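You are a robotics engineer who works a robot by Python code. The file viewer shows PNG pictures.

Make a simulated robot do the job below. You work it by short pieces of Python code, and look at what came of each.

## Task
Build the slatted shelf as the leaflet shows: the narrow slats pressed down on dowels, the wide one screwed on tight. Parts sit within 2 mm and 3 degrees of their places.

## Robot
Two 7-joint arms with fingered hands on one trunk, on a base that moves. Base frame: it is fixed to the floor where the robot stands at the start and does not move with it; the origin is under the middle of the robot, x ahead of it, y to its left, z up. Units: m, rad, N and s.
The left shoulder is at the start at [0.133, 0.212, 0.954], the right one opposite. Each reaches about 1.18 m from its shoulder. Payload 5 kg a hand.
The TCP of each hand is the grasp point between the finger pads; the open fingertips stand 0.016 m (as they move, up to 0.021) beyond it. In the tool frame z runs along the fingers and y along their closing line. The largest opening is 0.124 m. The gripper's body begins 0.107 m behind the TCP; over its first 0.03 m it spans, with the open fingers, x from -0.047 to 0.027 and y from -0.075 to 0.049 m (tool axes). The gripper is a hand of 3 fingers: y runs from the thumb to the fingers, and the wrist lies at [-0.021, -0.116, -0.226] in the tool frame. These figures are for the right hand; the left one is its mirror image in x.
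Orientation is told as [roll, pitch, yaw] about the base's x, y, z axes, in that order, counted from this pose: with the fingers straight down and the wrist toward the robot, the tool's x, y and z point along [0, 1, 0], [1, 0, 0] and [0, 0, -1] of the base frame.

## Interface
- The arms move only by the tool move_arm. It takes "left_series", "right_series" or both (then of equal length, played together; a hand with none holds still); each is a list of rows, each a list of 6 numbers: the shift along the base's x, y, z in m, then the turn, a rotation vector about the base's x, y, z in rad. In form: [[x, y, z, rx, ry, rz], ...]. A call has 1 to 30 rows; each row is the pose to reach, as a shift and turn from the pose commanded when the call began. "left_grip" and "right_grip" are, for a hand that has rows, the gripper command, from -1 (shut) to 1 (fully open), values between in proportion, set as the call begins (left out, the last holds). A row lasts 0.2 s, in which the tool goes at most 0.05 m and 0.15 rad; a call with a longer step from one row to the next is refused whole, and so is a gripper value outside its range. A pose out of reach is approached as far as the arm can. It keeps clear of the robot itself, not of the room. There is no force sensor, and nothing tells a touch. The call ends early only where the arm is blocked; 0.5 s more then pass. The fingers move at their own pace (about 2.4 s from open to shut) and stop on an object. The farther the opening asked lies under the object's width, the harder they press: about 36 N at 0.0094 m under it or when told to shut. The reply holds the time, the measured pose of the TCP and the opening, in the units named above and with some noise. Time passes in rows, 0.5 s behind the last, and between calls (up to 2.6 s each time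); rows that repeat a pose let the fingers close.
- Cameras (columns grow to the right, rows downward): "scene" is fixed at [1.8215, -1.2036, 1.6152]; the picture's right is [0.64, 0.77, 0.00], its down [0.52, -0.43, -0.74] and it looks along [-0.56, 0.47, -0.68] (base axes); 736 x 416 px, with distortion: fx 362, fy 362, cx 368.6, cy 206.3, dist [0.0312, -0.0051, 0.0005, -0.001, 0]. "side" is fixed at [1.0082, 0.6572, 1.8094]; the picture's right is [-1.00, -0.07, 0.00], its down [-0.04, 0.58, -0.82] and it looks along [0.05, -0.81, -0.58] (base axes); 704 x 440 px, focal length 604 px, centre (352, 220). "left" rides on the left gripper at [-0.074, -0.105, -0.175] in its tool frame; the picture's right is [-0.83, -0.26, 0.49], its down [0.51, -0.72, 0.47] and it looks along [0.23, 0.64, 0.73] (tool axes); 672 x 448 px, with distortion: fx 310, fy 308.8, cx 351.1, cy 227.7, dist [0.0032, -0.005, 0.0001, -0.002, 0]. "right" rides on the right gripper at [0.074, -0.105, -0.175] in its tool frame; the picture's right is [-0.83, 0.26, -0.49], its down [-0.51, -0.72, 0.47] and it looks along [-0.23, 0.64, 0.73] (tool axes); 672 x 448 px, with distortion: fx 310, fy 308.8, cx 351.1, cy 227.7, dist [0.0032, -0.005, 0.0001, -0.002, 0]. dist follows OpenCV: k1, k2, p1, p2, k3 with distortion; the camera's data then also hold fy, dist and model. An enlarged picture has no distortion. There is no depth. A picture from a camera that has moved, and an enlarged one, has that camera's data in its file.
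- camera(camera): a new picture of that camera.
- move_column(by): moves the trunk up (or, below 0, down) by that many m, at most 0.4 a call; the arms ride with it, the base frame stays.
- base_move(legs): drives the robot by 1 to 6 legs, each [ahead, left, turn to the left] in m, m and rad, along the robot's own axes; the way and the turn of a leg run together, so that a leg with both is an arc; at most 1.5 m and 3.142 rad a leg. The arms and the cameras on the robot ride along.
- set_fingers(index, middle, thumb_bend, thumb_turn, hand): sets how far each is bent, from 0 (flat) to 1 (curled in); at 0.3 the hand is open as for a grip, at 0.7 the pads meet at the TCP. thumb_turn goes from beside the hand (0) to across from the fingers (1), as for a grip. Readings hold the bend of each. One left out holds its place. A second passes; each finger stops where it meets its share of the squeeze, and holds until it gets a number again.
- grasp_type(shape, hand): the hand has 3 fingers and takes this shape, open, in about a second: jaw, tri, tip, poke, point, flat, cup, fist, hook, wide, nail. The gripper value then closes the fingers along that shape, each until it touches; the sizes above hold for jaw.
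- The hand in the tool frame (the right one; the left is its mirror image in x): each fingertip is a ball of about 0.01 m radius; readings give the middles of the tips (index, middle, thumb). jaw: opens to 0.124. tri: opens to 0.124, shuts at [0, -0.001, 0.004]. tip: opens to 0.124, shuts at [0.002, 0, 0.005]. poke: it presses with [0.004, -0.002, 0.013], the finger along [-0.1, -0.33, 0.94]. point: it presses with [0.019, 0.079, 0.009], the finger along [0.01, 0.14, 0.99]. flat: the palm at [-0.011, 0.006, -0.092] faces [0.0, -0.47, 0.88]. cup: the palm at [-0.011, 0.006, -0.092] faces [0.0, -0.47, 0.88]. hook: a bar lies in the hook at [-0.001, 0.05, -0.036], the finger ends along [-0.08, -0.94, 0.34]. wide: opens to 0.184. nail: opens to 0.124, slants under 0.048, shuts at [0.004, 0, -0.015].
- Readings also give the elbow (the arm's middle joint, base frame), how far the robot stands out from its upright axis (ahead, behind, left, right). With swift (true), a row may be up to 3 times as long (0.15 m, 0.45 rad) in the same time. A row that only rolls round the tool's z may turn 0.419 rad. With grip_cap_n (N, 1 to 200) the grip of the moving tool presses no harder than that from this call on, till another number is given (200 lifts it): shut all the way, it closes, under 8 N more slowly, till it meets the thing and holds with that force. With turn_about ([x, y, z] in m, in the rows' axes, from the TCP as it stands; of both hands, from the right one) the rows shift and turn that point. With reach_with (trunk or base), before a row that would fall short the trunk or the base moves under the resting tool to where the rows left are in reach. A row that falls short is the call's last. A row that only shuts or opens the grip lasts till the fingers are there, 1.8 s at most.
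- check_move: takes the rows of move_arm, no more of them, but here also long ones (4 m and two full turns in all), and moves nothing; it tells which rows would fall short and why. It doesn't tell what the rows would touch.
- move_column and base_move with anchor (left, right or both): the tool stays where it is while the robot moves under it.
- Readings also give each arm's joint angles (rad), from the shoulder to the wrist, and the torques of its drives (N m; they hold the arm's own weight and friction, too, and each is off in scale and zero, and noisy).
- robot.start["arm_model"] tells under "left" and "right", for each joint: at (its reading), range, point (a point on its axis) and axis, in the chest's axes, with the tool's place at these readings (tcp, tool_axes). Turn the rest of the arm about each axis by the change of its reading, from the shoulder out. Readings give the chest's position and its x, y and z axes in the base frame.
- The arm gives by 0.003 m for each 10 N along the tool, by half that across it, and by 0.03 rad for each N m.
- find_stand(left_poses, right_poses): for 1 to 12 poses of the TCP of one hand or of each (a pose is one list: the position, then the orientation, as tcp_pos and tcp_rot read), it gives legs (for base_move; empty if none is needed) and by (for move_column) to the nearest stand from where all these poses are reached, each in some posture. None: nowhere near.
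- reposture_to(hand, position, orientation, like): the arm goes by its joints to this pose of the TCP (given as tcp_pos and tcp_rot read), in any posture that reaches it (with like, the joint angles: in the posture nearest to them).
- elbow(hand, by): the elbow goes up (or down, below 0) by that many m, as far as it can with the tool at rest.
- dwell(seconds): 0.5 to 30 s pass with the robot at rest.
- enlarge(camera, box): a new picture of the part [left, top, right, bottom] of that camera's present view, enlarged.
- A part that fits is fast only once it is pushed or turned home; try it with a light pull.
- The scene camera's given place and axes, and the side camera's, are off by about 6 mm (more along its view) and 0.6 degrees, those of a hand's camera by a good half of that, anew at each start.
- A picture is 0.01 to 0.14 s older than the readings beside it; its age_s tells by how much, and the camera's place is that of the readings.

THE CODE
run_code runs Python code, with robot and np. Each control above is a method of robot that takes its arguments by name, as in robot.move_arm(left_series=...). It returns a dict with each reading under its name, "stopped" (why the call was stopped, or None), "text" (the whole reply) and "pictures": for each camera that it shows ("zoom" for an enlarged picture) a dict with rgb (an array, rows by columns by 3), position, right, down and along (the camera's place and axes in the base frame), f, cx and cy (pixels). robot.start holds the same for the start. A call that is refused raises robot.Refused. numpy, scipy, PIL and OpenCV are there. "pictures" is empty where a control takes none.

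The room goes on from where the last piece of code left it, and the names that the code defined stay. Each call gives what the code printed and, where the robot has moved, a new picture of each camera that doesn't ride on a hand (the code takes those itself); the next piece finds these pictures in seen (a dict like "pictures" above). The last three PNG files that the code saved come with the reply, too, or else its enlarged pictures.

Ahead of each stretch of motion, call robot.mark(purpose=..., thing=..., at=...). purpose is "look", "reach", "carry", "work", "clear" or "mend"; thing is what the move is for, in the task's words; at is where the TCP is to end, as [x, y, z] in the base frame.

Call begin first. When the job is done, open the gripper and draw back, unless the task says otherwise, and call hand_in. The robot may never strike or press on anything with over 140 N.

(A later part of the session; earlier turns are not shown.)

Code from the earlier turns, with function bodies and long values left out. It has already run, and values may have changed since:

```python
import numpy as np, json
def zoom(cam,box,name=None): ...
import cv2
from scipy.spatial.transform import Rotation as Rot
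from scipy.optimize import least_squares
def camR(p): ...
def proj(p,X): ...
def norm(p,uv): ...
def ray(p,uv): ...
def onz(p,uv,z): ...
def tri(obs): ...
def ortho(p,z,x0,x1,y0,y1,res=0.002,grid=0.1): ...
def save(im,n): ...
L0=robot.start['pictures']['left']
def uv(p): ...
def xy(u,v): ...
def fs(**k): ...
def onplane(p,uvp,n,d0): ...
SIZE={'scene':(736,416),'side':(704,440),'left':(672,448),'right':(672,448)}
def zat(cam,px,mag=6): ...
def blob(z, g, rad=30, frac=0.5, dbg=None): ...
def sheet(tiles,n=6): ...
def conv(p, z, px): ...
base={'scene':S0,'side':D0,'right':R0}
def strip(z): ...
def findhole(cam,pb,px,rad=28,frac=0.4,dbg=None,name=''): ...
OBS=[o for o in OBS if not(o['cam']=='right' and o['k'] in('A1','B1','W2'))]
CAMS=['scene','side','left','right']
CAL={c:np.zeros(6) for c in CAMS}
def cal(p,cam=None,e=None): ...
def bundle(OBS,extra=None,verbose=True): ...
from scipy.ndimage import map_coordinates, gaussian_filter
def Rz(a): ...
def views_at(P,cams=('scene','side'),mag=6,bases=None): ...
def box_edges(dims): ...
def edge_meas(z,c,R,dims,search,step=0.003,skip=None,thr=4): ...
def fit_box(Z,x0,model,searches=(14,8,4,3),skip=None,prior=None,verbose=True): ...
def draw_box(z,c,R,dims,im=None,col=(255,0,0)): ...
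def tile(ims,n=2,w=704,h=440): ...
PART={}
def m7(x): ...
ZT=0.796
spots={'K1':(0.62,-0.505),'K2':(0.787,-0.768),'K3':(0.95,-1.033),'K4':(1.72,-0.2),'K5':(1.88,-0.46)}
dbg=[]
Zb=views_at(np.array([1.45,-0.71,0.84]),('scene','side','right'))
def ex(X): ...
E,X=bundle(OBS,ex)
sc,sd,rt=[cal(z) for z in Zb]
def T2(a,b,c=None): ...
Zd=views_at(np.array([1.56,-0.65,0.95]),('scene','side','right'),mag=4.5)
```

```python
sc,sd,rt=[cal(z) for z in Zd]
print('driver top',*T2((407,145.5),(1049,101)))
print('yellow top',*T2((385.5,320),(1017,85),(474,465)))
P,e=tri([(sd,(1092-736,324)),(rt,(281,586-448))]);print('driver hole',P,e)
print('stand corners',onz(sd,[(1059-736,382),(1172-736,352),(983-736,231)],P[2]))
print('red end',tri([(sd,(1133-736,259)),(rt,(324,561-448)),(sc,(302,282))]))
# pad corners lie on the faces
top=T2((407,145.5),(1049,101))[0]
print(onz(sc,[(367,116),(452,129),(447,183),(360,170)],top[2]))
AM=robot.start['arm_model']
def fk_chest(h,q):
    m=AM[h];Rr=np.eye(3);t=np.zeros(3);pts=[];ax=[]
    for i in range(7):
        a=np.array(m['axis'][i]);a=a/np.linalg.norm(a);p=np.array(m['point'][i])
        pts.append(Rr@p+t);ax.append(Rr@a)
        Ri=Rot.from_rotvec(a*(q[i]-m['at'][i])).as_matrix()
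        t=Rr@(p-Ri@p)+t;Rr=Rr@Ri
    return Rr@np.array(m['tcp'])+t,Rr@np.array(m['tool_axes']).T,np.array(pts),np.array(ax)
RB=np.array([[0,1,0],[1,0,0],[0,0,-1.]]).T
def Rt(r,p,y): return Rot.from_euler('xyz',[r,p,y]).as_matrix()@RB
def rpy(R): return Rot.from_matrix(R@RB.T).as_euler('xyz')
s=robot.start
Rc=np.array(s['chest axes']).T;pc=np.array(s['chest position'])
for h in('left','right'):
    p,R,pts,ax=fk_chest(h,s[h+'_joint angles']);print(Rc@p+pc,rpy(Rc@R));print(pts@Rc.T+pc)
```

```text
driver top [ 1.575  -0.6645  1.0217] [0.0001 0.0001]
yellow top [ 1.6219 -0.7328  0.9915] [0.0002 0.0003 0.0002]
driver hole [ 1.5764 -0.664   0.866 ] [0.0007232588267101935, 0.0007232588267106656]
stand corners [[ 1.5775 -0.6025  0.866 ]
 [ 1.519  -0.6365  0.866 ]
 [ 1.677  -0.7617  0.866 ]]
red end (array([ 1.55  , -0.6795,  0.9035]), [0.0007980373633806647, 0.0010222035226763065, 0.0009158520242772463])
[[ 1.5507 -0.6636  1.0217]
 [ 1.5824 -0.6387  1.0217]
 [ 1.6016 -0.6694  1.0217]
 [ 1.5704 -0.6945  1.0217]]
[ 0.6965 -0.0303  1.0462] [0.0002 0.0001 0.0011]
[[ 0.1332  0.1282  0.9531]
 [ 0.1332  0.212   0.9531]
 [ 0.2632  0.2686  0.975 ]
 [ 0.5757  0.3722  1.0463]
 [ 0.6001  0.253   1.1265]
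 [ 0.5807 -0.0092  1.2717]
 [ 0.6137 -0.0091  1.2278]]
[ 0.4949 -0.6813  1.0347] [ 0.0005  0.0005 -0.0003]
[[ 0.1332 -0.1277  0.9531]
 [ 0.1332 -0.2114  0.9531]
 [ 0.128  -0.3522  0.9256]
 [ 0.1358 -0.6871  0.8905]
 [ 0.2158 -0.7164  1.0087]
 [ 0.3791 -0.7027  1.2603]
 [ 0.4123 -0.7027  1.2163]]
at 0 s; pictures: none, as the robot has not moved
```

```python
LIM={h:np.array(AM[h]['range']) for h in AM}
def rodr(a,t):
    K=np.array([[0,-a[2],a[1]],[a[2],0,-a[0]],[-a[1],a[0],0]]);return np.eye(3)+np.sin(t)*K+(1-np.cos(t))*K@K
_A={h:np.array(AM[h]['axis'])/np.linalg.norm(AM[h]['axis'],axis=1)[:,None] for h in AM};_P={h:np.array(AM[h]['point']) for h in AM}
_T={h:(np.array(AM[h]['tcp']),Rot.from_matrix(np.array(AM[h]['tool_axes']).T).as_matrix()) for h in AM}
def fk_chest(h,q):
    Rr=np.eye(3);t=np.zeros(3);pts=[];ax=[];at=AM[h]['at']
    for i in range(7):
        a=_A[h][i];p=_P[h][i];pts.append(Rr@p+t);ax.append(Rr@a)
        Ri=rodr(a,q[i]-at[i]);t=Rr@(p-Ri@p)+t;Rr=Rr@Ri
    return Rr@_T[h][0]+t,Rr@_T[h][1],np.array(pts),np.array(ax)
def ik(h,p,R,chest,q0,it=60,center=0.15):
    pc,Rc=chest;pt=Rc.T@(np.array(p)-pc);Rg=Rc.T@R;q=np.array(q0,float);lo,hi=LIM[h].T;mid=(lo+hi)/2;hw=(hi-lo)/2
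    for k in range(it):
        pp,RR,pts,ax=fk_chest(h,q)
        e=np.r_[pt-pp,0.3*cv2.Rodrigues(Rg@RR.T)[0].ravel()]
        J=np.vstack([np.cross(ax,pp-pts).T,0.3*ax.T])
        Jp=J.T@np.linalg.inv(J@J.T+1e-4*np.eye(6))
        u=(q-mid)/hw;g=-center*u**5*hw*(k<it-8)
        dq=Jp@e+(np.eye(7)-Jp@J)@g
        dq*=min(1,0.35/max(np.abs(dq).max(),1e-9));q=np.clip(q+dq,lo,hi)
    pp,RR,pts,ax=fk_chest(h,q);err=np.linalg.norm(pt-pp)+0.3*np.linalg.norm(cv2.Rodrigues(Rg@RR.T)[0])
    return q,err,np.min(np.minimum(q-lo,hi-q)),pts@Rc.T+pc
def chest_model(bx,by,hd,dz):
    bow=0.7466*(1-dz/0.413);x=0.1185*np.sin(bow)/np.sin(0.7466)
    return np.array([bx,by,0])+Rz(hd)@np.array([x,0,0.9667+dz]),Rz(hd)@Rot.from_euler('y',bow).as_matrix()
HT=np.radians(31.45-90)
def P3(u,v,z): return np.r_[xy(u,v),z]
QS={'left':[0.9,1.1,-0.8,1.6,0,-1.2,0],'right':[0.9,1.1,0.8,1.6,0,-1.2,0]}
QS={'left':np.array(s['right_joint angles'])*np.array([1,1,1,1,1,1,1]),'right':np.array(s['right_joint angles'])}
print(fk_chest('left',QS['left'])[0],fk_chest('right',QS['right'])[0])
def tasks(cu,cv):
    return [('R1','right',P3(.293,-.64,.82),HT+1.65),('R2','left',[1.57,-.462,.82],0.977-np.pi/2),('A','left',P3(.69,-.38,.817),-0.953-np.pi/2),('B','left',P3(.534,-.545,.817),-1.02-np.pi/2),
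    ('W','right',P3(.286,-.455,.817),HT),('dow','left',[1.48,-.74,.845],-np.pi/2+0.3),('drv','left',[1.575,-.6645,1.05],-0.97),
    ('pR1','right',P3(cu-.155,cv,.82),HT+np.pi/2),('pR2','left',P3(cu+.155,cv,.82),HT-np.pi/2),
    ('dNL','left',P3(cu+.155,cv+.09,.86),HT-0.6),('dNR','left',P3(cu-.155,cv+.09,.86),HT-0.6),('sN','right',P3(cu,cv+.09,.86),HT),('drvL','left',P3(cu+.155,cv,1.06),HT-0.3),('drvR','left',P3(cu-.155,cv,1.06),HT-0.3)]
def evals(u,v,hd,dz,cu,cv):
    ch=chest_model(*xy(u,v),np.radians(hd),dz);out=[]
    for n,h,p,yaw in tasks(cu,cv):
        q,e,m,pts=ik(h,p,Rt(0,0,yaw),ch,QS[h]);out.append('%s:%s%.2f/%.2f'%(n,'' if e<0.002 else 'X%.0f '%(e*1000),m,pts[3][2]))
    print((u,v,hd,dz),' '.join(out))
for dz in(0.1,0.2,0.3):
    for u,v,hd in[(0.3,0.25,-59),(0.3,0.3,-59),(0.25,0.25,-48)]:
        evals(u,v,hd,dz,0.36,-0.25)
```

```text
[0.2302 0.6815 0.3056] [ 0.2301 -0.6816  0.3056]
(0.3, 0.25, -59, 0.1) R1:X146 0.00/1.07 R2:0.57/1.19 A:0.56/0.96 B:0.32/1.11 W:0.00/1.19 dow:0.19/1.15 drv:0.25/1.21 pR1:0.14/0.93 pR2:0.18/0.95 dNL:X236 0.00/0.97 dNR:X199 0.00/1.20 sN:X266 0.00/1.21 drvL:0.04/1.25 drvR:X80 0.00/1.36
(0.3, 0.3, -59, 0.1) R1:X243 0.00/1.06 R2:0.49/1.19 A:0.53/0.95 B:0.23/1.09 W:X11 0.00/1.18 dow:0.09/1.12 drv:0.12/1.20 pR1:0.26/1.17 pR2:0.30/0.94 dNL:X154 0.00/1.11 dNR:X103 0.00/1.19 sN:X180 0.00/1.19 drvL:0.13/1.26 drvR:X76 0.00/1.34
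(0.25, 0.25, -48, 0.1) R1:0.07/1.09 R2:0.35/1.19 A:0.47/1.12 B:0.09/1.09 W:0.12/1.20 dow:X58 0.00/1.11 drv:X35 0.00/1.19 pR1:0.05/0.93 pR2:0.30/0.94 dNL:X149 0.00/1.17 dNR:X208 0.00/1.19 sN:X233 0.00/1.21 drvL:0.13/1.27 drvR:X123 0.00/1.35
(0.3, 0.25, -59, 0.2) R1:0.59/1.01 R2:0.79/1.00 A:0.62/1.01 B:0.60/0.99 W:X35 0.00/1.23 dow:0.10/1.21 drv:0.21/1.29 pR1:0.24/0.96 pR2:0.27/0.99 dNL:X184 0.00/1.06 dNR:X31 0.00/1.08 sN:X248 0.00/1.16 drvL:X28 0.00/1.35 drvR:X98 0.00/1.39
(0.3, 0.3, -59, 0.2) R1:0.54/1.04 R2:0.79/0.99 A:0.59/1.00 B:0.56/1.00 W:X53 0.00/1.22 dow:X11 0.00/1.17 drv:0.09/1.27 pR1:0.36/0.97 pR2:0.39/0.99 dNL:X84 0.00/1.04 dNR:0.05/1.06 sN:X158 0.00/1.17 drvL:0.08/1.36 drvR:X90 0.00/1.37
(0.25, 0.25, -48, 0.2) R1:0.64/0.99 R2:0.80/0.98 A:0.56/1.01 B:0.54/1.00 W:0.04/1.27 dow:X155 0.00/1.16 drv:X67 0.00/1.25 pR1:0.15/0.97 pR2:0.40/0.99 dNL:X72 0.00/1.01 dNR:X13 0.00/1.05 sN:X209 0.00/1.16 drvL:0.08/1.37 drvR:X143 0.00/1.38
(0.3, 0.25, -59, 0.3) R1:0.54/1.08 R2:0.80/0.98 A:0.65/1.05 B:0.62/1.04 W:0.54/0.98 dow:0.79/1.06 drv:0.78/1.17 pR1:0.40/1.00 pR2:0.43/1.03 dNL:X39 0.00/1.01 dNR:0.09/0.94 sN:0.08/0.79 drvL:X16 0.00/1.20 drvR:X117 0.00/1.41
(0.3, 0.3, -59, 0.3) R1:X34 0.35/1.11 R2:0.83/0.99 A:0.62/1.05 B:0.58/1.06 W:0.60/0.99 dow:0.30/1.13 drv:0.60/1.19 pR1:0.52/1.00 pR2:0.55/1.03 dNL:0.05/1.01 dNR:0.18/0.97 sN:0.10/0.99 drvL:0.10/1.20 drvR:X109 0.00/1.40
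(0.25, 0.25, -48, 0.3) R1:0.67/1.06 R2:0.88/1.00 A:0.59/1.05 B:0.56/1.06 W:0.47/0.98 dow:0.25/1.14 drv:X169 0.00/1.34 pR1:0.31/0.99 pR2:0.56/1.03 dNL:0.06/1.00 dNR:0.11/0.94 sN:0.09/0.80 drvL:0.10/1.19 drvR:X161 0.00/1.39
at 0 s; pictures: none, as the robot has not moved
```

```python
def ik1(h,p,R,chest,q0,it=40,gain=0.05):
    pc,Rc=chest;pt=Rc.T@(np.array(p)-pc);Rg=Rc.T@R;q=np.array(q0,float);lo,hi=LIM[h].T;mid=(lo+hi)/2;hw=(hi-lo)/2
    for k in range(it):
        pp,RR,pts,ax=fk_chest(h,q)
        e=np.r_[pt-pp,0.3*cv2.Rodrigues(Rg@RR.T)[0].ravel()]
        J=np.vstack([np.cross(ax,pp-pts).T,0.3*ax.T])
        u=(q-mid)/hw;g=-gain*u**5*hw*(k<it-6)
        Wt=np.ones(7)
        for _ in range(2):
            Jw=J*Wt;Jp=Jw.T@np.linalg.inv(Jw@Jw.T+3e-4*np.eye(6))
            dq=(Jp@e+(np.eye(7)-Jp@Jw)@(g*Wt))*Wt
            bad=((q<=lo+1e-6)&(dq<0))|((q>=hi-1e-6)&(dq>0))
            if not bad.any(): break
            Wt[bad]=0
        dq*=min(1,0.4/max(np.abs(dq).max(),1e-9));q=np.clip(q+dq,lo,hi)
    pp,RR,pts,ax=fk_chest(h,q);err=np.linalg.norm(pt-pp)+0.3*np.linalg.norm(cv2.Rodrigues(Rg@RR.T)[0])
    return q,err,np.min(np.minimum(q-lo,hi-q)),pts@Rc.T+pc
SEEDS=[np.array(s['right_joint angles']),np.array(s['left_joint angles']),np.array([0.5,0.5,0.5,1.6,1.5,-1.2,0.0]),np.array([1.5,1.2,-0.2,1.5,1.3,-1.3,0.5])]
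def ikm(h,p,R,ch):
    rs=[ik1(h,p,R,ch,q0,gain=0.12) for q0 in SEEDS]
    return min(rs,key=lambda r:(r[1]>0.002)*(1+r[1])-r[2]*0.1)
def evals(u,v,hd,dz,cu,cv):
    ch=chest_model(*xy(u,v),np.radians(hd),dz);out=[]
    for n,h,p,yaw in tasks(cu,cv):
        q,e,m,pts=ikm(h,p,Rt(0,0,yaw),ch);out.append('%s:%s%.2f/%.2f'%(n,'' if e<0.002 else 'X%.0f '%(e*1000),m,pts[3][2]))
    print((u,v,hd,dz),' '.join(out))
for dz in(0.2,0.3,0.4):
    for u,v,hd in[(0.33,0.25,-59),(0.33,0.3,-59)]:
        evals(u,v,hd,dz,0.36,-0.27)
```

```text
(0.33, 0.25, -59, 0.2) R1:0.61/1.02 R2:0.88/1.08 A:0.71/1.05 B:0.66/1.00 W:0.46/1.04 dow:1.01/1.05 drv:0.74/1.15 pR1:0.29/0.96 pR2:0.30/1.04 dNL:X85 0.00/1.10 dNR:0.04/1.09 sN:X32 0.00/1.17 drvL:0.00/1.17 drvR:0.24/1.30
(0.33, 0.3, -59, 0.2) R1:0.56/1.04 R2:0.92/1.07 A:0.70/1.03 B:0.61/1.01 W:0.59/1.04 dow:0.81/1.00 drv:0.78/1.16 pR1:0.41/0.94 pR2:0.43/1.03 dNL:X33 0.00/1.09 dNR:0.13/1.07 sN:0.02/1.14 drvL:0.11/1.17 drvR:0.34/1.28
(0.33, 0.25, -59, 0.3) R1:0.60/1.09 R2:1.04/1.15 A:0.84/1.11 B:0.72/1.07 W:0.62/1.07 dow:0.83/1.05 drv:0.90/1.21 pR1:0.45/0.99 pR2:0.46/1.10 dNL:X11 0.00/1.15 dNR:0.17/1.05 sN:0.07/0.79 drvL:0.02/1.23 drvR:0.25/1.32
(0.33, 0.3, -59, 0.3) R1:X32 0.41/1.11 R2:1.07/1.14 A:0.77/1.09 B:0.66/1.07 W:0.73/1.07 dow:0.41/1.11 drv:0.67/1.17 pR1:0.57/1.00 pR2:0.59/1.09 dNL:0.08/1.14 dNR:0.26/1.06 sN:0.15/0.79 drvL:0.14/1.22 drvR:0.36/1.30
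(0.33, 0.25, -59, 0.4) R1:X48 0.45/1.15 R2:1.19/1.20 A:0.87/1.16 B:0.75/1.13 W:0.83/1.12 dow:0.16/1.21 drv:0.77/1.20 pR1:0.66/1.03 pR2:0.67/1.16 dNL:0.18/1.21 dNR:0.35/1.08 sN:0.26/0.89 drvL:0.11/1.28 drvR:0.33/1.30
(0.33, 0.3, -59, 0.4) R1:X101 0.49/1.15 R2:1.00/1.10 A:0.80/1.14 B:0.48/1.14 W:0.89/1.13 dow:X74 0.46/1.18 drv:0.20/1.31 pR1:0.79/1.14 pR2:0.80/1.15 dNL:0.28/1.20 dNR:0.44/1.09 sN:0.34/0.89 drvL:0.23/1.28 drvR:0.44/1.29
at 0 s; pictures: none, as the robot has not moved
```

```python
LAST={}
def show(r,keys=('left','right')):
    LAST.update({k:v for k,v in r.items() if k not in('pictures','text')})
    print('t',r.get('clock'),'stopped',r['stopped'])
    for h in keys:
        print(' ',h,r[h+'_tcp_pos'],r[h+'_tcp_rot'],'w',r[h+'_width'],'q',r[h+'_joint angles'],'elb',r[h+'_elbow'])
stand=xy(0.33,0.27)
def rel_end(p): return (Rz(HT)@np.array(p)+np.r_[stand,0]).round(3).tolist()
robot.mark(purpose='reach',thing='the rails',at=rel_end([0.4951,-0.6817,1.035]))
r=robot.move_column(by=0.3,anchor='both');print(r['text']);show(r)
```

```text
clock: 5.1
left_tcp_pos: [0.6971, -0.0306, 1.0472]
left_tcp_rot: [-0.001, -0.002, 0.001]
left_width: 0.1236
left_shape: jaw
left_bend: [0.3, 0.3, 0.3, 0.97]
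left_fingertips: [[-0.0094, 0.0709, 0.0039], [0.0162, 0.072, 0.0047], [0.0001, -0.0726, 0.0021]]
left_joint angles: [1.894, 0.524, -1.386, 2.0, 0.876, -1.63, 1.391]
left_joint torques: [44.43, -0.41, 16.53, 1.26, -0.92, 0.43, 0.42]
left_elbow: [0.4967, 0.4222, 1.2059]
right_tcp_pos: [0.4954, -0.6822, 1.0344]
right_tcp_rot: [0.0, 0.002, 0.001]
right_width: 0.1234
right_shape: jaw
right_bend: [0.3, 0.3, 0.3, 0.97]
right_fingertips: [[0.0094, 0.0711, 0.0045], [-0.0159, 0.0712, 0.0052], [0.0004, -0.0716, 0.0015]]
right_joint angles: [0.26, 0.927, 0.852, 1.936, 1.152, -1.635, -0.136]
right_joint torques: [11.33, 35.29, 14.05, 8.52, 0.0, 1.14, 0.14]
right_elbow: [0.0429, -0.6127, 0.9878]
trunk travel left (down, up): [-0.45, 0.113]
robot x, y, heading: [0.0017, 0.0041, -0.003]
stands out: [0.792, 0.26, 0.499, 0.766]
chest position: [0.0499, -0.0013, 1.2633]
chest axes: [[0.8996, 0.0, -0.4367], [0.0, 1.0, 0.0], [0.4367, 0.0, 0.8996]]
t 5.1 stopped None
  left [0.6971, -0.0306, 1.0472] [-0.001, -0.002, 0.001] w 0.1236 q [1.894, 0.524, -1.386, 2.0, 0.876, -1.63, 1.391] elb [0.4967, 0.4222, 1.2059]
  right [0.4954, -0.6822, 1.0344] [0.0, 0.002, 0.001] w 0.1234 q [0.26, 0.927, 0.852, 1.936, 1.152, -1.635, -0.136] elb [0.0429, -0.6127, 0.9878]
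at 5 s; pictures: scene, side
```

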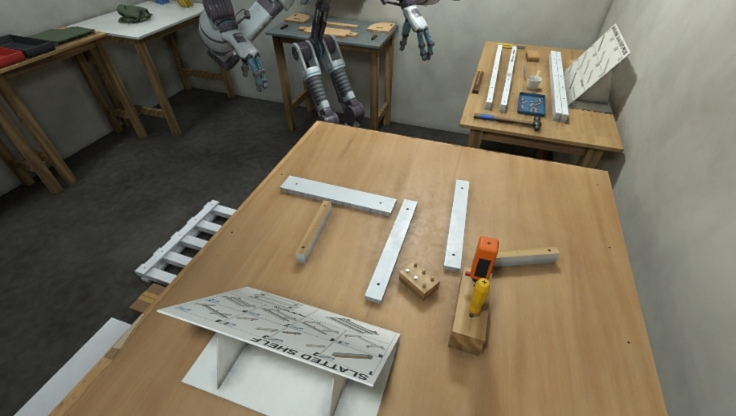

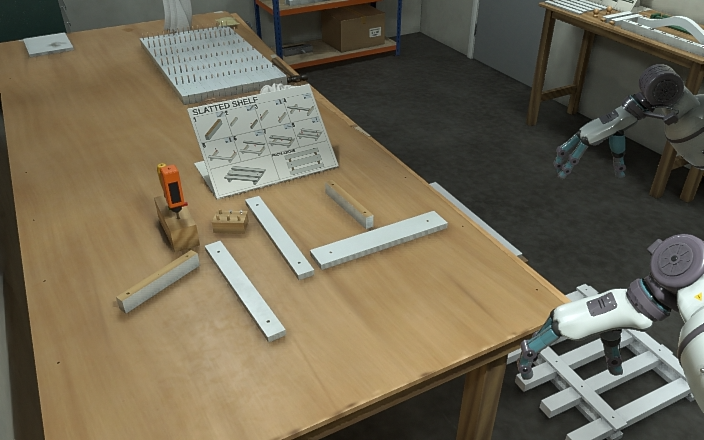

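```python
r=robot.base_move(legs=[[0.45,0.2,float(HT)]]);show(r)
b=r['robot x, y, heading'];print(b,uv(b),r['stands out'],r['chest position'])
```

```text
t 8.7 stopped None
  left [0.8098, -0.6441, 1.0466] [-0.001, 0.0, -1.007] w 0.1236 q [1.894, 0.524, -1.386, 2.0, 0.876, -1.63, 1.391] elb [1.0847, -0.2368, 1.2079]
  right [0.1534, -0.8211, 1.0362] [0.001, 0.0, -1.007] w 0.1234 q [0.262, 0.929, 0.852, 1.936, 1.152, -1.635, -0.136] elb [-0.0295, -0.4024, 0.9927]
[0.4676, -0.0394, -1.01] [0.1443 0.3807] [0.792, 0.26, 0.5, 0.766] [0.4919, -0.0816, 1.263]
at 9 s; pictures: scene, side
```

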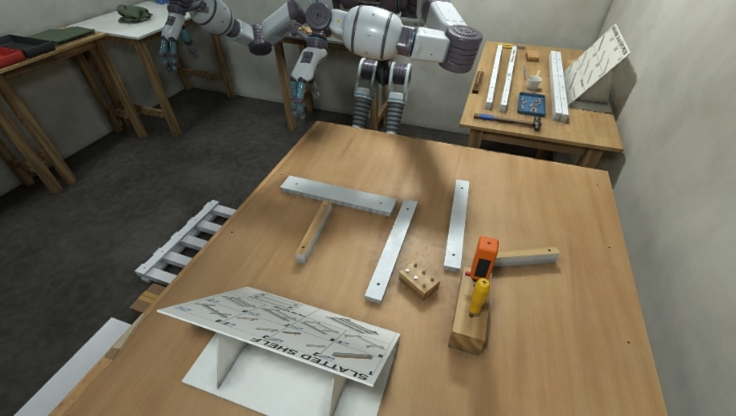

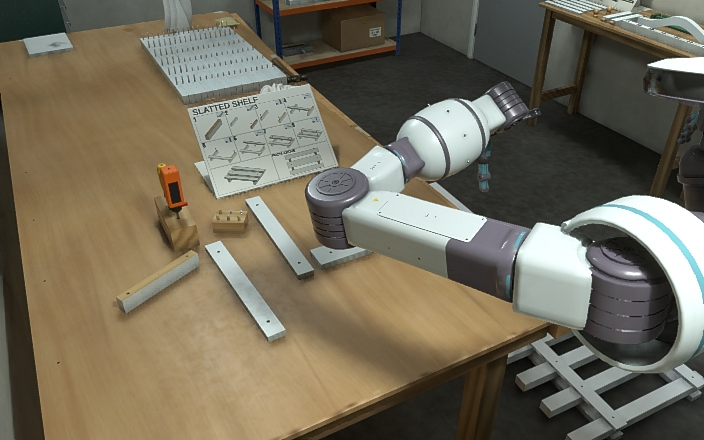

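```python
for o in OBS: o['view']=o['cam']+'0' if o['cam'] in('left','right') else None
LIVE=set(X.keys())
VIEWN=[0]
def pic(cam):
    p=robot.camera(camera=cam)['pictures'][cam];p['cam']=cam;return p
def diam(k): return 0.0025 if k[-1]=='c' else (0.006 if k[0]=='K' else 0.008)
def collect(cam,keys=None,dbg=None,tol=0.012):
    p=pic(cam);q=cal(p);VIEWN[0]+=1;out=[]
    for k in sorted(keys or LIVE):
        P=X[k];dep=(P-q['position'])@q['along']
        if dep<0.05: continue
        cc=camR(q)@(P-q['position'])
        if np.hypot(cc[0],cc[1])>1.6*cc[2]: continue
        px=proj(q,P)[0];W_,H_=SIZE[cam]
        if not(6<px[0]<W_-6 and 6<px[1]<H_-6): continue
        mag=min(6,max(1.5,45*dep/(p['f']*diam(k))))
        z=zat(cam,px,mag);qz=cal(z);g=proj(qz,P)[0]
        th=np.linspace(0,2*np.pi,24,endpoint=False);ring=proj(qz,P+diam(k)/2*np.c_[np.cos(th),np.sin(th),0*th])
        (_,_),ab0,_=cv2.fitEllipse(ring.astype(np.float32));rad=int(max(16,max(ab0)*1.3))
        try:
            c,ab=blob(z,g,rad=int(rad*1.5),frac=0.4);t=[];c,ab=blob(z,c,rad=rad,frac=0.4,dbg=t)
        except Exception as e: continue
        good=abs(max(ab)-max(ab0))<0.2*max(ab0)+2 and abs(min(ab)-min(ab0))<0.2*min(ab0)+2 and np.linalg.norm(c-g)*dep/qz['f']<tol
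        if dbg is not None: cv2.putText(t[0],cam+k+(' ok' if good else ' NO'),(2,14),0,0.5,(255,255,0),1);dbg+=t
        if good: out.append(dict(cam=cam,k=k,p=strip(z),px=c-(ring.mean(0)-g),ab=ab,view=(cam+str(VIEWN[0])) if cam in('left','right') else None,s=1.0))
    return p,out
dbg=[];pl,ol=collect('left',dbg=dbg);pr,orr=collect('right',dbg=dbg)
save(tile([pl['rgb'],pr['rgb']]),'a');save(sheet(dbg,8),'b')
for o in ol+orr: print(o['cam'],o['k'],(onz(cal(o['p']),o['px'],X[o['k']][2])[0]-X[o['k']])*1000)
```

```text
left B1 [-10.3662  -2.4114   0.    ]
left K2 [-3.8972 -4.5842  0.    ]
left K3 [-2.491  -3.7106  0.    ]
left W1 [-4.0707 -3.6996  0.    ]
at 9 s; pictures: a.png, b.png
```

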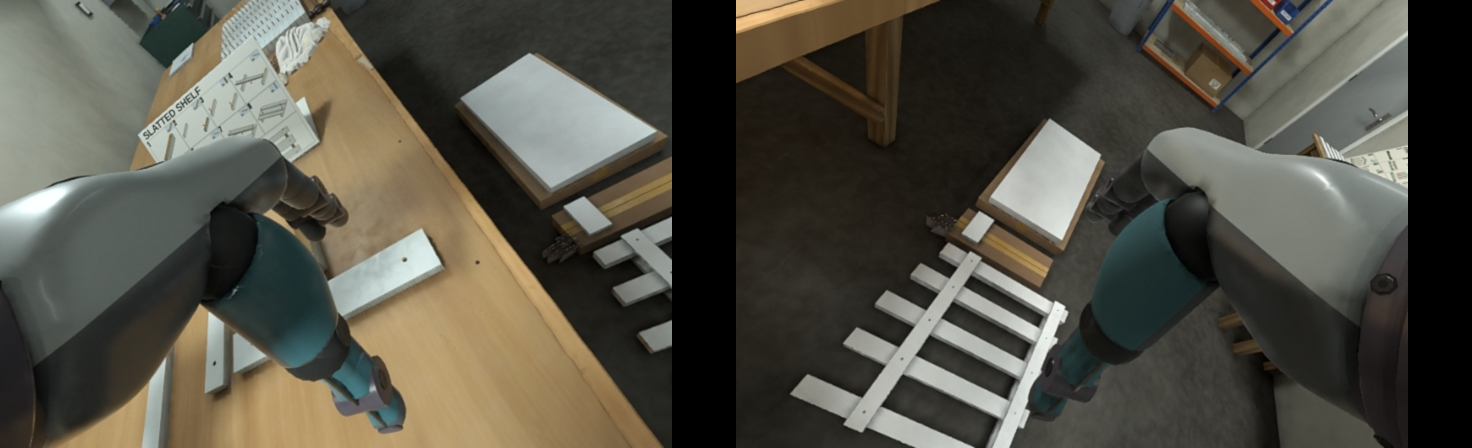

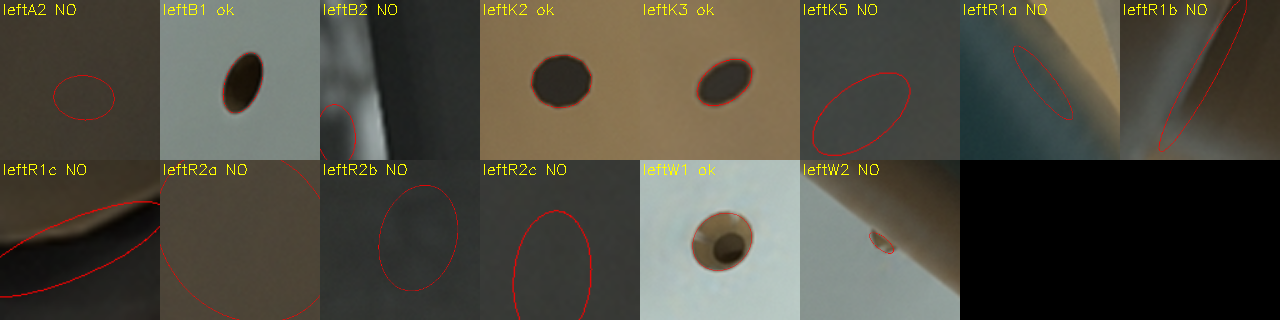

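```python
OBS+=ol+orr
def chest_model(bx,by,hd,dz):
    return np.array([bx,by,0])+Rz(hd)@np.array([0.048,0,1.263]),Rz(hd)@Rot.from_euler('y',0.452).as_matrix()
SEEDS=[np.array(LAST['right_joint angles']),np.array(LAST['left_joint angles']),np.array([0.5,0.5,0.5,1.6,1.5,-1.2,0.0]),np.array([1.2,1.0,-0.4,1.5,1.0,-1.3,0.7])]
for u,v,hd in[(0.33,0.27,-58.5),(0.33,0.29,-58.5),(0.28,0.27,-56),(0.30,0.25,-52)]:
    evals(u,v,hd,0.3,0.36,-0.26)
```

```text
(0.33, 0.27, -58.5, 0.3) R1:0.57/1.09 R2:1.04/1.13 A:0.86/1.12 B:0.71/1.07 W:0.63/1.06 dow:0.78/1.04 drv:0.88/1.21 pR1:0.43/1.01 pR2:0.45/1.12 dNL:X15 0.00/1.15 dNR:0.16/1.04 sN:0.05/0.79 drvL:0.02/1.22 drvR:0.26/1.30
(0.33, 0.29, -58.5, 0.3) R1:0.29/1.12 R2:1.04/1.13 A:0.83/1.11 B:0.69/1.07 W:0.68/1.06 dow:0.63/1.07 drv:0.80/1.21 pR1:0.48/1.01 pR2:0.50/1.11 dNL:0.01/1.15 dNR:0.20/1.04 sN:0.09/0.78 drvL:0.07/1.22 drvR:0.30/1.29
(0.28, 0.27, -56, 0.3) R1:0.60/1.09 R2:1.09/1.13 A:0.78/1.11 B:0.66/1.07 W:0.61/1.06 dow:0.63/1.07 drv:0.78/1.17 pR1:0.41/1.00 pR2:0.50/1.12 dNL:0.01/1.18 dNR:0.12/1.03 sN:0.11/0.79 drvL:0.06/1.22 drvR:0.21/1.29
(0.3, 0.25, -52, 0.3) R1:0.71/1.07 R2:1.04/1.12 A:0.78/1.10 B:0.68/1.06 W:0.53/1.07 dow:0.71/1.06 drv:0.85/1.21 pR1:0.33/1.02 pR2:0.48/1.11 dNL:X5 0.00/1.15 dNR:0.14/1.03 sN:0.02/0.80 drvL:0.04/1.22 drvR:0.23/1.30
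at 9 s; pictures: none, as the robot has not moved
```

```python
def ikm(h,p,R,ch,zmin=0.97):
    rs=[ik1(h,p,R,ch,q0,gain=0.12) for q0 in SEEDS]
    return min(rs,key=lambda r:(r[1]>0.002)*(1+r[1])-r[2]*0.1+0.3*(r[3][3][2]<zmin))
ch=chest_model(0,0,0,0)
for yw in(0,15,30,45):
    for f in(0.44,0.49,0.54):
        o=[]
        for l in(-0.05,0.03,0.11):
            q,e,m,pts=ikm('right',[f,l,0.87],Rt(0,0,np.radians(yw)),ch);o.append('%s%.2f/%.2f j%d'%('' if e<0.002 else 'X',m,pts[3][2],1+np.argmin(np.minimum(q-LIM['right'][:,0],LIM['right'][:,1]-q))))
        print(yw,f,o)
```

```text
0 0.44 ['X0.00/0.99 j4', '0.05/1.02 j4', '0.16/1.13 j6']
0 0.49 ['0.05/1.00 j4', '0.13/1.01 j4', '0.23/1.12 j6']
0 0.54 ['0.15/1.02 j4', '0.23/1.10 j4', '0.29/1.11 j6']
15 0.44 ['X0.00/0.99 j4', '0.03/0.97 j4', '0.14/0.98 j4']
15 0.49 ['0.04/1.07 j4', '0.12/1.07 j4', '0.22/1.08 j4']
15 0.54 ['0.15/1.08 j4', '0.22/1.08 j4', '0.32/1.08 j4']
30 0.44 ['X0.00/1.07 j4', '0.03/1.05 j4', '0.13/1.05 j4']
30 0.49 ['0.06/1.08 j4', '0.12/1.06 j4', '0.22/1.06 j4']
30 0.54 ['0.17/1.08 j4', '0.23/1.07 j4', '0.31/1.06 j4']
45 0.44 ['X0.00/1.08 j4', '0.05/1.05 j4', '0.14/1.04 j4']
45 0.49 ['0.10/1.09 j4', '0.15/1.06 j4', '0.23/1.05 j4']
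45 0.54 ['0.21/1.09 j4', '0.26/1.07 j4', '0.34/1.06 j4']
at 9 s; pictures: none, as the robot has not moved
```

```python
stand=xy(0.32,0.295);b=LAST['robot x, y, heading']
d=Rz(b[2]).T@np.r_[stand-np.array(b[:2]),0];print(d)
robot.mark(purpose='reach',thing='the rails',at=rel_end([0.4951,-0.6817,1.035]))
r=robot.base_move(legs=[[float(d[0]),float(d[1]),float(HT-b[2])]]);show(r)
b=r['robot x, y, heading'];print(b,uv(b),r['stands out'],r['chest position'])
dbg=[];pl,ol=collect('left',dbg=dbg);pr,orr=collect('right',dbg=dbg)
save(tile([pl['rgb'],pr['rgb']]),'a');save(sheet(dbg,8),'b')
for o in ol+orr: print(o['cam'],o['k'],(onz(cal(o['p']),o['px'],X[o['k']][2])[0]-X[o['k']])*1000)
```

```text
[0.0891 0.174  0.    ]
t 11.0 stopped None
  left [1.0011, -0.6296, 1.0471] [0.002, -0.001, -1.02] w 0.1236 q [1.894, 0.524, -1.386, 2.0, 0.876, -1.63, 1.391] elb [1.283, -0.2252, 1.2069]
  right [0.341, -0.7992, 1.0349] [0.001, 0.001, -1.02] w 0.1234 q [0.262, 0.929, 0.852, 1.936, 1.152, -1.635, -0.136] elb [0.1657, -0.3755, 0.9917]
[0.6653, -0.0201, -1.018] [0.3237 0.2954] [0.791, 0.26, 0.498, 0.767] [0.6886, -0.0651, 1.2637]
left A2 [-13.1355  -2.2869   0.    ]
left B1 [-8.5732 -3.597   0.    ]
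left K2 [-4.3807 -5.6965  0.    ]
left K3 [-3.024  -4.7994  0.    ]
left K5 [10.1987 -1.6254  0.    ]
left R1a [-4.995  -3.1184  0.    ]
left R1b [-5.1642 -1.6004  0.    ]
left R1c [-4.9664 -2.3871  0.    ]
left R2a [-15.4785  -2.8348   0.    ]
left R2b [-20.5088  -5.388    0.    ]
left W1 [-4.1486 -4.8562  0.    ]
right K2 [ 3.7357 -5.4401  0.    ]
right K3 [ 5.118  -7.7631  0.    ]
right W1 [ 4.574  -5.6905  0.    ]
at 11 s; pictures: scene, side, a.png, b.png
```

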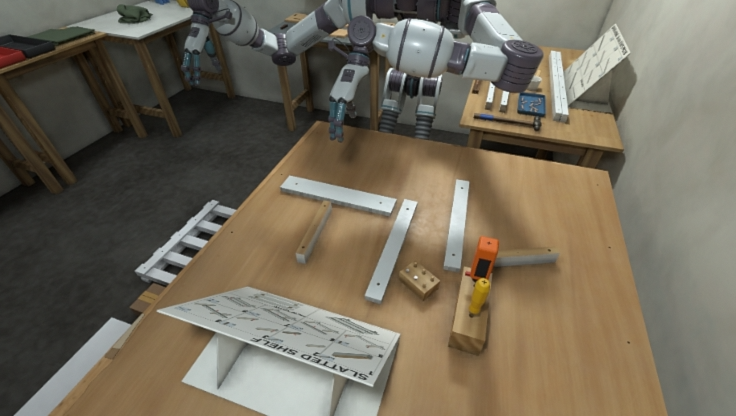

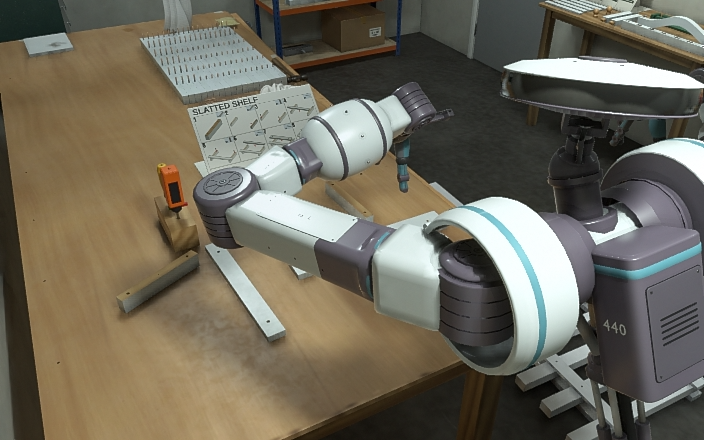

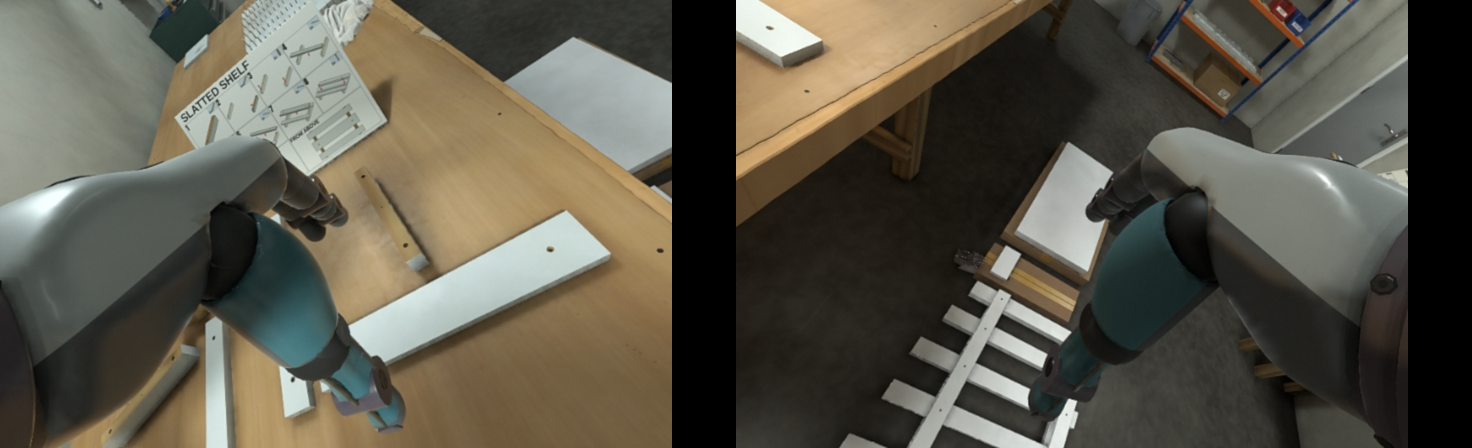

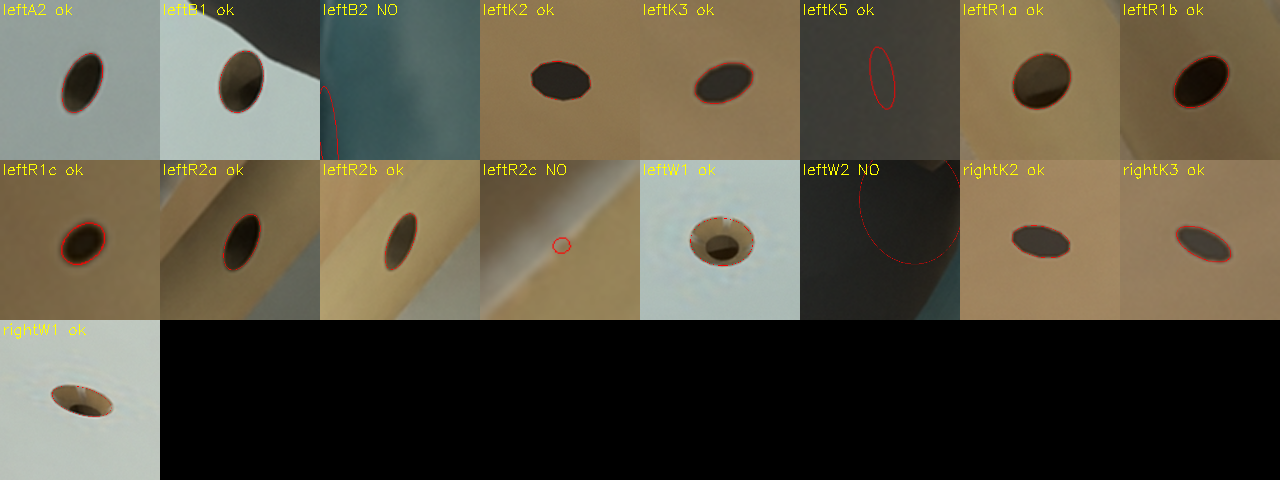

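```python
OBS+=[o for o in ol+orr if o['k']!='K5']
def bundle(OBS,extra=None,verbose=True,vs=(0.0005,0.0012)):
    keys=sorted({o['k'] for o in OBS if sum(1 for q in OBS if q['k']==o['k'])>1})
    O=[o for o in OBS if o['k'] in keys];views=sorted({o['view'] for o in O if o['view']})
    X0=np.array([X[k] if k in X else tri([(cal(o['p'],o['cam']),o['px']) for o in O if o['k']==k])[0] for k in keys])
    Rn=np.array([camR(o['p']) for o in O]);Pn=np.array([o['p']['position'] for o in O]);N=np.array([norm(o['p'],o['px'])[0] for o in O])
    Fw=np.array([min(o['p']['f'],2500)/o.get('s',0.7) for o in O]);ci=np.array([CAMS.index(o['cam']) for o in O]);ki=np.array([keys.index(o['k']) for o in O])
    vi=np.array([views.index(o['view']) if o['view'] else len(views) for o in O]);nv=len(views)
    sp=np.array([(1 if c in('scene','side') else 0.55)*np.array([.004,.004,.008,.007,.007,.007]) for c in CAMS])
    sv=np.array([vs[0]]*3+[vs[1]]*3)
    def f(x):
        E=x[:24].reshape(4,6);V=np.vstack([x[24:24+6*nv].reshape(-1,6),np.zeros(6)]);Xx=x[24+6*nv:].reshape(-1,3)
        e=E[ci]+V[vi];c=np.einsum('nij,nj->ni',Rn,Xx[ki]-Pn)-e[:,:3];c=Rot.from_rotvec(e[:,3:]).apply(c)
        r=[((c[:,:2]/c[:,2:]-N)*Fw[:,None]).ravel(),(E/sp).ravel(),(V[:-1]/sv).ravel()]
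        if extra: r.append(np.array(extra(dict(zip(keys,Xx)))))
        return np.concatenate(r)
    s=least_squares(f,np.r_[np.concatenate([CAL[c] for c in CAMS]),np.zeros(6*nv),X0.ravel()],x_scale=0.001,loss='soft_l1',f_scale=2.5)
    E={c:s.x[6*i:6*i+6] for i,c in enumerate(CAMS)};Xn=dict(zip(keys,s.x[24+6*nv:].reshape(-1,3)))
    cov=np.linalg.inv(s.jac.T@s.jac);sd=np.sqrt(np.diag(cov))
    if verbose:
        for i,c in enumerate(CAMS): print(c,E[c]*1000,'sd',(sd[6*i:6*i+6]*1000).round(1))
        for v,e in zip(views,s.x[24:24+6*nv].reshape(-1,6)): print(' ',v,(e*1000).round(1))
        for i,o in enumerate(O):
            if np.abs(s.fun[2*i:2*i+2]).max()>2.5: print('res',o['cam'],o['view'],o['k'],s.fun[2*i:2*i+2])
        print('cost',s.cost,'pt sd',(sd[24+6*nv:].reshape(-1,3)[keys.index('W2')]*1000).round(2))
    return E,Xn
E,Xn=bundle(OBS,ex)
for k in Xn: print(k,Xn[k],(Xn[k]-X[k])*1000)
```

```text
scene [-3.589  -0.795   7.8192 -6.3145  5.5522  3.5773] sd [2.6 2.1 1.7 1.1 1.4 1.2]
side [ 0.5604  2.4716 -6.6788 -4.3936 -0.5039 -5.1163] sd [2.5 2.3 2.  1.1 1.5 1.1]
left [-1.2694  0.7285 -1.0605 -0.0656  5.8641 -6.6048] sd [1.4 1.3 1.8 1.5 1.5 1.4]
right [ 2.403   4.8174 -3.9206 -7.328  -1.8276 -1.7336] sd [1.4 1.4 1.8 1.5 1.6 1.6]
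  left0 [ 0.1 -0.1 -0.1 -0.6 -0.6 -0.2]
  left1 [ 0.   0.1  0.3  0.3 -0.3 -0.4]
  left3 [-0.2 -0.  -0.2  0.3  1.5 -0. ]
  right0 [ 0.2 -0.1 -0.1 -1.4 -0.4 -1.2]
  right4 [-0.1  0.3  0.1  0.7  0.2  1. ]
cost 15.75055084150858 pt sd [1.07 1.47 2.07]
A1 [ 1.2699 -0.3367  0.8137] [-3.3161 -1.2573  0.2381]
A2 [ 1.4495 -0.5893  0.8137] [-3.1327 -1.1311  0.253 ]
B1 [ 1.2275 -0.5559  0.8137] [-3.1133 -1.2636  0.2737]
B2 [ 1.3894 -0.8203  0.8138] [-2.9202 -1.1718  0.2841]
K1 [ 0.6209 -0.5056  0.796 ] [-3.3391 -1.9499  0.2153]
K2 [ 0.7828 -0.77    0.7961] [-3.1073 -1.7326  0.41  ]
K3 [ 0.9449 -1.0346  0.7959] [-2.8098 -1.8647  0.2936]
K4 [ 1.7123 -0.2005  0.7959] [-3.4914 -0.8212  0.2146]
K5 [ 1.8743 -0.4646  0.7959] [-3.2144 -0.6493  0.1938]
R1a [ 1.0651 -0.7671  0.8358] [-2.9925 -1.5118  0.2687]
R1b [ 1.1709 -0.9128  0.8358] [-2.9029 -1.4463  0.2648]
R1c [ 1.118  -0.84    0.8358] [-2.8998 -1.4829  0.2801]
R2a [ 1.5169 -0.5373  0.8358] [-3.0914 -1.1109  0.2605]
R2b [ 1.6176 -0.3881  0.8358] [-3.2722 -0.9758  0.2475]
R2c [ 1.5672 -0.4627  0.8358] [-3.2025 -0.974   0.256 ]
W1 [ 0.8846 -0.7659  0.8138] [-2.9801 -1.7704  0.2898]
W2 [ 1.1489 -0.6038  0.8138] [-3.1535 -1.4265  0.255 ]
at 11 s; pictures: none, as the robot has not moved
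```

```python
CAL.update(E);X.update(Xn);ZT=X['W1'][2]-0.018
from scipy.spatial.transform import Slerp
CMD={h:(np.array(LAST[h+'_tcp_pos']),Rt(0,0,-1.020)) for h in('left','right')}
def meas(h): return np.array(LAST[h+'_tcp_pos']),Rt(*LAST[h+'_tcp_rot'])
def rv(R): return Rot.from_matrix(R).as_rotvec()
def Rv(v): return Rot.from_rotvec(v).as_matrix()
def dense(start,wps,blend=0.04):
    # polyline through the waypoints with rounded corners -> fine list of poses
    W=[start]+[(np.array(p,float),R) for p,R in wps]
    def lerp(a,b,t): return a[0]+t*(b[0]-a[0]),Rv(t*rv(b[1]@a[1].T))@a[1]
    def dist(a,b): return max(np.linalg.norm(b[0]-a[0]),np.linalg.norm(rv(b[1]@a[1].T))/3,1e-6)
    out=[W[0]];cur=W[0]
    for i in range(1,len(W)):
        if i<len(W)-1:
            d0,d1=dist(W[i-1],W[i]),dist(W[i],W[i+1])
            a=lerp(W[i],W[i-1],min(blend/d0,0.5));b=lerp(W[i],W[i+1],min(blend/d1,0.5))
            out+=[lerp(cur,a,t) for t in np.linspace(0,1,40)[1:]]
            out+=[lerp(lerp(a,W[i],t),lerp(W[i],b,t),t) for t in np.linspace(0,1,20)[1:]];cur=b
        else: out+=[lerp(cur,W[i],t) for t in np.linspace(0,1,40)[1:]]
    return out
def timed(D,v=0.045,w=0.135,v0=0.015,v1=0.01,acc=0.012):
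    ds=np.array([max(np.linalg.norm(b[0]-a[0]),np.linalg.norm(rv(b[1]@a[1].T))*v/w,1e-9) for a,b in zip(D[:-1],D[1:])])
    S=np.r_[0,np.cumsum(ds)];sm=(S[1:]+S[:-1])/2
    sp=np.minimum(v,np.minimum(np.sqrt(v0**2+2*acc*sm),np.sqrt(v1**2+2*acc*(S[-1]-sm))))
    return np.r_[0,np.cumsum(ds/sp)]
def sample(D,T,n):
    out=[]
    for t in np.linspace(0,T[-1],n+1)[1:]:
        i=min(np.searchsorted(T,t,side='right')-1,len(D)-2);f=(t-T[i])/(T[i+1]-T[i]);a,b=D[i],D[i+1]
        out.append((a[0]+f*(b[0]-a[0]),Rv(f*rv(b[1]@a[1].T))@a[1]))
    return out
def plan(left=None,right=None,blend=0.04,n=None,**k):
    DT={}
    for h,w in(('left',left),('right',right)):
        if w is not None: D=dense(CMD[h],w,blend);DT[h]=(D,timed(D,**k))
    n=max(n or 1,max(int(np.ceil(T[-1])) for D,T in DT.values()))
    return {h:sample(D,T,n) for h,(D,T) in DT.items()}
def rows(h,poses): return [[float(x) for x in np.r_[p-CMD[h][0],rv(R@CMD[h][1].T)]] for p,R in poses]
def check(PL):
    n=len(next(iter(PL.values())));idx=list(range(n)) if n<=30 else list(np.round(np.linspace(0,n-1,30)).astype(int))
    r=robot.check_move(**{h+'_series':rows(h,[P[i] for i in idx]) for h,P in PL.items()});print(n,'rows:',r['text']);return r
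def gv(w): return float(np.clip(2*w/0.124-1,-1,1))
HIST=[]
def run(PL,lg=None,rg=None,quiet=False,**kw):
    n=len(next(iter(PL.values())));parts=int(np.ceil(n/30));cuts=np.round(np.linspace(0,n,parts+1)).astype(int)
    for a,b in zip(cuts[:-1],cuts[1:]):
        args={h+'_series':rows(h,P[a:b]) for h,P in PL.items()}
        if a==0:
            if lg is not None: args['left_grip']=lg
            if rg is not None: args['right_grip']=rg
        r=robot.move_arm(**args,**kw)
        LAST.update({k:v for k,v in r.items() if k not in('pictures','text')})
        for h,P in PL.items(): CMD[h]=P[b-1]
        if r['stopped']: print('STOPPED',r['text']);break
    HIST.append((dict(LAST),dict(CMD)))
    if not quiet:
        print('t',r['clock'],'rows',n,'chest',r['chest position'])
        for h in PL:
            p,R=meas(h);print(' ',h,p,'err mm',((p-CMD[h][0])*1000).round(1),'mrad',(rv(R@CMD[h][1].T)*1000).round(1),'w',r[h+'_width'],'q',r[h+'_joint angles'],'elb',r[h+'_elbow'])
    return r
def hold(h,n=1): return {h:[CMD[h]]*n}
def yawof(a,b): d=X[b]-X[a];return np.arctan2(d[1],d[0])
def up(p,dz): return np.array(p)+np.array([0,0,dz])
def mark(purpose,thing,at): robot.mark(purpose=purpose,thing=thing,at=[round(float(a),4) for a in at])
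y1=yawof('R1a','R1b');y2=yawof('R2a','R2b')
gR1=np.r_[X['R1c'][:2],ZT+0.029];gR2=np.r_[X['R2c'][:2],ZT+0.029]
PL=plan(left=[(up(gR2,0.14)+[-0.08,0.04,0],Rt(0,0,y2-np.pi/2)),(up(gR2,0.06),Rt(0,0,y2-np.pi/2))],right=[(up(gR1,0.14)+[-0.1,0.02,0],Rt(0,0,y1+np.pi/2-0.1)),(up(gR1,0.06),Rt(0,0,y1+np.pi/2))],blend=0.1)
check(PL)
check(plan(left=[(gR2,Rt(0,0,y2-np.pi/2))],right=[(gR1,Rt(0,0,y1+np.pi/2))]))
CU,CV=0.39,-0.245
check(plan(left=[(P3(CU+.155,CV,0.825),Rt(0,0,HT-np.pi/2))],right=[(P3(CU-.155,CV,0.825),Rt(0,0,HT+np.pi/2))]))
check(plan(right=[(P3(CU,CV+.09,0.86),Rt(0,0,HT))]))
```

```text
20 rows: every row is in reach
left fingertips at the last pose, as now bent (base frame): [[1.622, -0.511, 0.88], [1.637, -0.49, 0.879], [1.508, -0.423, 0.882]]
right fingertips at the last pose, as now bent (base frame): [[1.171, -0.791, 0.882], [1.186, -0.812, 0.881], [1.061, -0.883, 0.884]]
20 rows: every row is in reach
left fingertips at the last pose, as now bent (base frame): [[1.622, -0.511, 0.82], [1.637, -0.49, 0.819], [1.508, -0.423, 0.822]]
right fingertips at the last pose, as now bent (base frame): [[1.171, -0.791, 0.822], [1.186, -0.812, 0.821], [1.061, -0.883, 0.824]]
16 rows: every row is in reach
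left fingertips at the last pose, as now bent (base frame): [[1.069, -0.399, 0.821], [1.081, -0.421, 0.82], [1.196, -0.332, 0.823]]
right fingertips at the last pose, as now bent (base frame): [[0.924, -0.485, 0.822], [0.938, -0.506, 0.821], [0.807, -0.567, 0.824]]
19 rows: right hand would fall short: row 8, 9, 10, 11, 12, 13, 14, 15, 16, 17, 18, 19 (row 8: joint 4 at its end (1 is at the shoulder); short by 0.009 m and 0.0 rad; another posture of the arm reaches the last pose; with reach_with the robot looks for a place from which the rows are in reach)
right fingertips at the last pose, as now bent (base frame): [[1.0, -0.428, 0.857], [0.979, -0.441, 0.856], [0.917, -0.311, 0.859]]
at 11 s; pictures: scene, side
```

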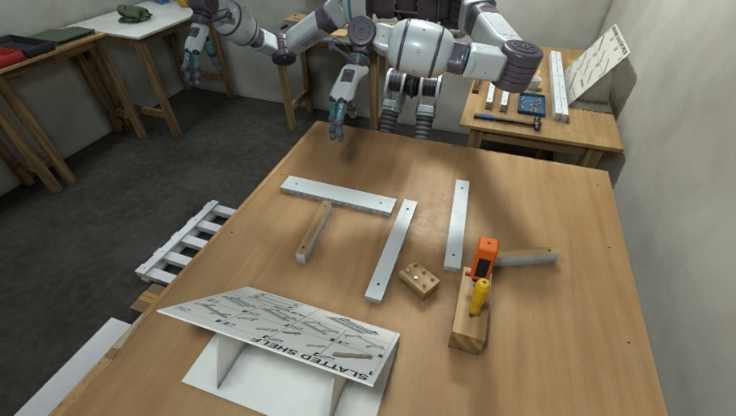

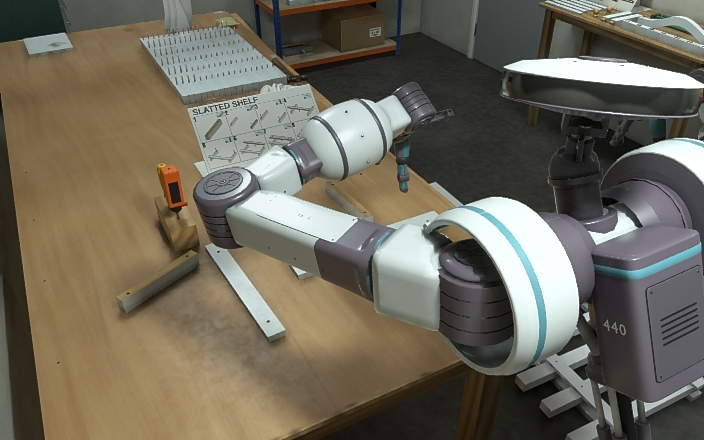

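```python
mark('reach','the two rails',gR1)
r=run(PL,lg=gv(0.06),rg=gv(0.06))
print(r['left_fingertips'],r['right_fingertips'])
dbg=[];pl,ol=collect('left',dbg=dbg);pr,orr=collect('right',dbg=dbg)
save(tile([pl['rgb'],pr['rgb']]),'a');save(sheet(dbg,8),'b')
for o in ol+orr: print(o['cam'],o['k'],(onz(cal(o['p']),o['px'],X[o['k']][2])[0]-X[o['k']])*1000)
```

```text
t 15.6 rows 20 chest [0.6899, -0.0642, 1.2633]
  left [ 1.5694 -0.4619  0.8845] err mm [ 2.2  0.8 -0.3] mrad [-1.9 -1.1  1.7] w 0.0604 q [1.67, 1.082, -1.37, 1.415, 0.915, -0.997, 0.937] elb [1.3524, 0.038, 1.1753]
  right [ 1.1202 -0.841   0.8857] err mm [ 2.2 -1.   0.9] mrad [ 5.1 -3.7  3.3] w 0.0609 q [1.691, 0.068, -0.648, 0.447, 1.276, -1.522, -1.457] elb [0.7519, -0.5863, 1.1286]
[[-0.0078, 0.0393, 0.005], [0.0151, 0.0401, 0.0059], [-0.0001, -0.0419, 0.0039]] [[0.0071, 0.039, 0.0045], [-0.0151, 0.0407, 0.0048], [0.0006, -0.041, 0.0044]]
left A2 [-1.2525 -1.2878  0.    ]
left R2a [-0.813  -1.0757  0.    ]
left R2c [-0.5964 -0.9546  0.    ]
right A2 [-3.572  -1.9078  0.    ]
right B1 [-2.8037 -2.0075  0.    ]
right K5 [-3.3146 -2.3175  0.    ]
right R1a [-2.508  -0.8352  0.    ]
right R1c [-2.659  -0.5726  0.    ]
right R2a [-3.9378 -2.0903  0.    ]
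right R2c [-3.8741 -2.654   0.    ]
right W2 [-2.4688 -1.6267  0.    ]
at 16 s; pictures: scene, side, a.png, b.png
```

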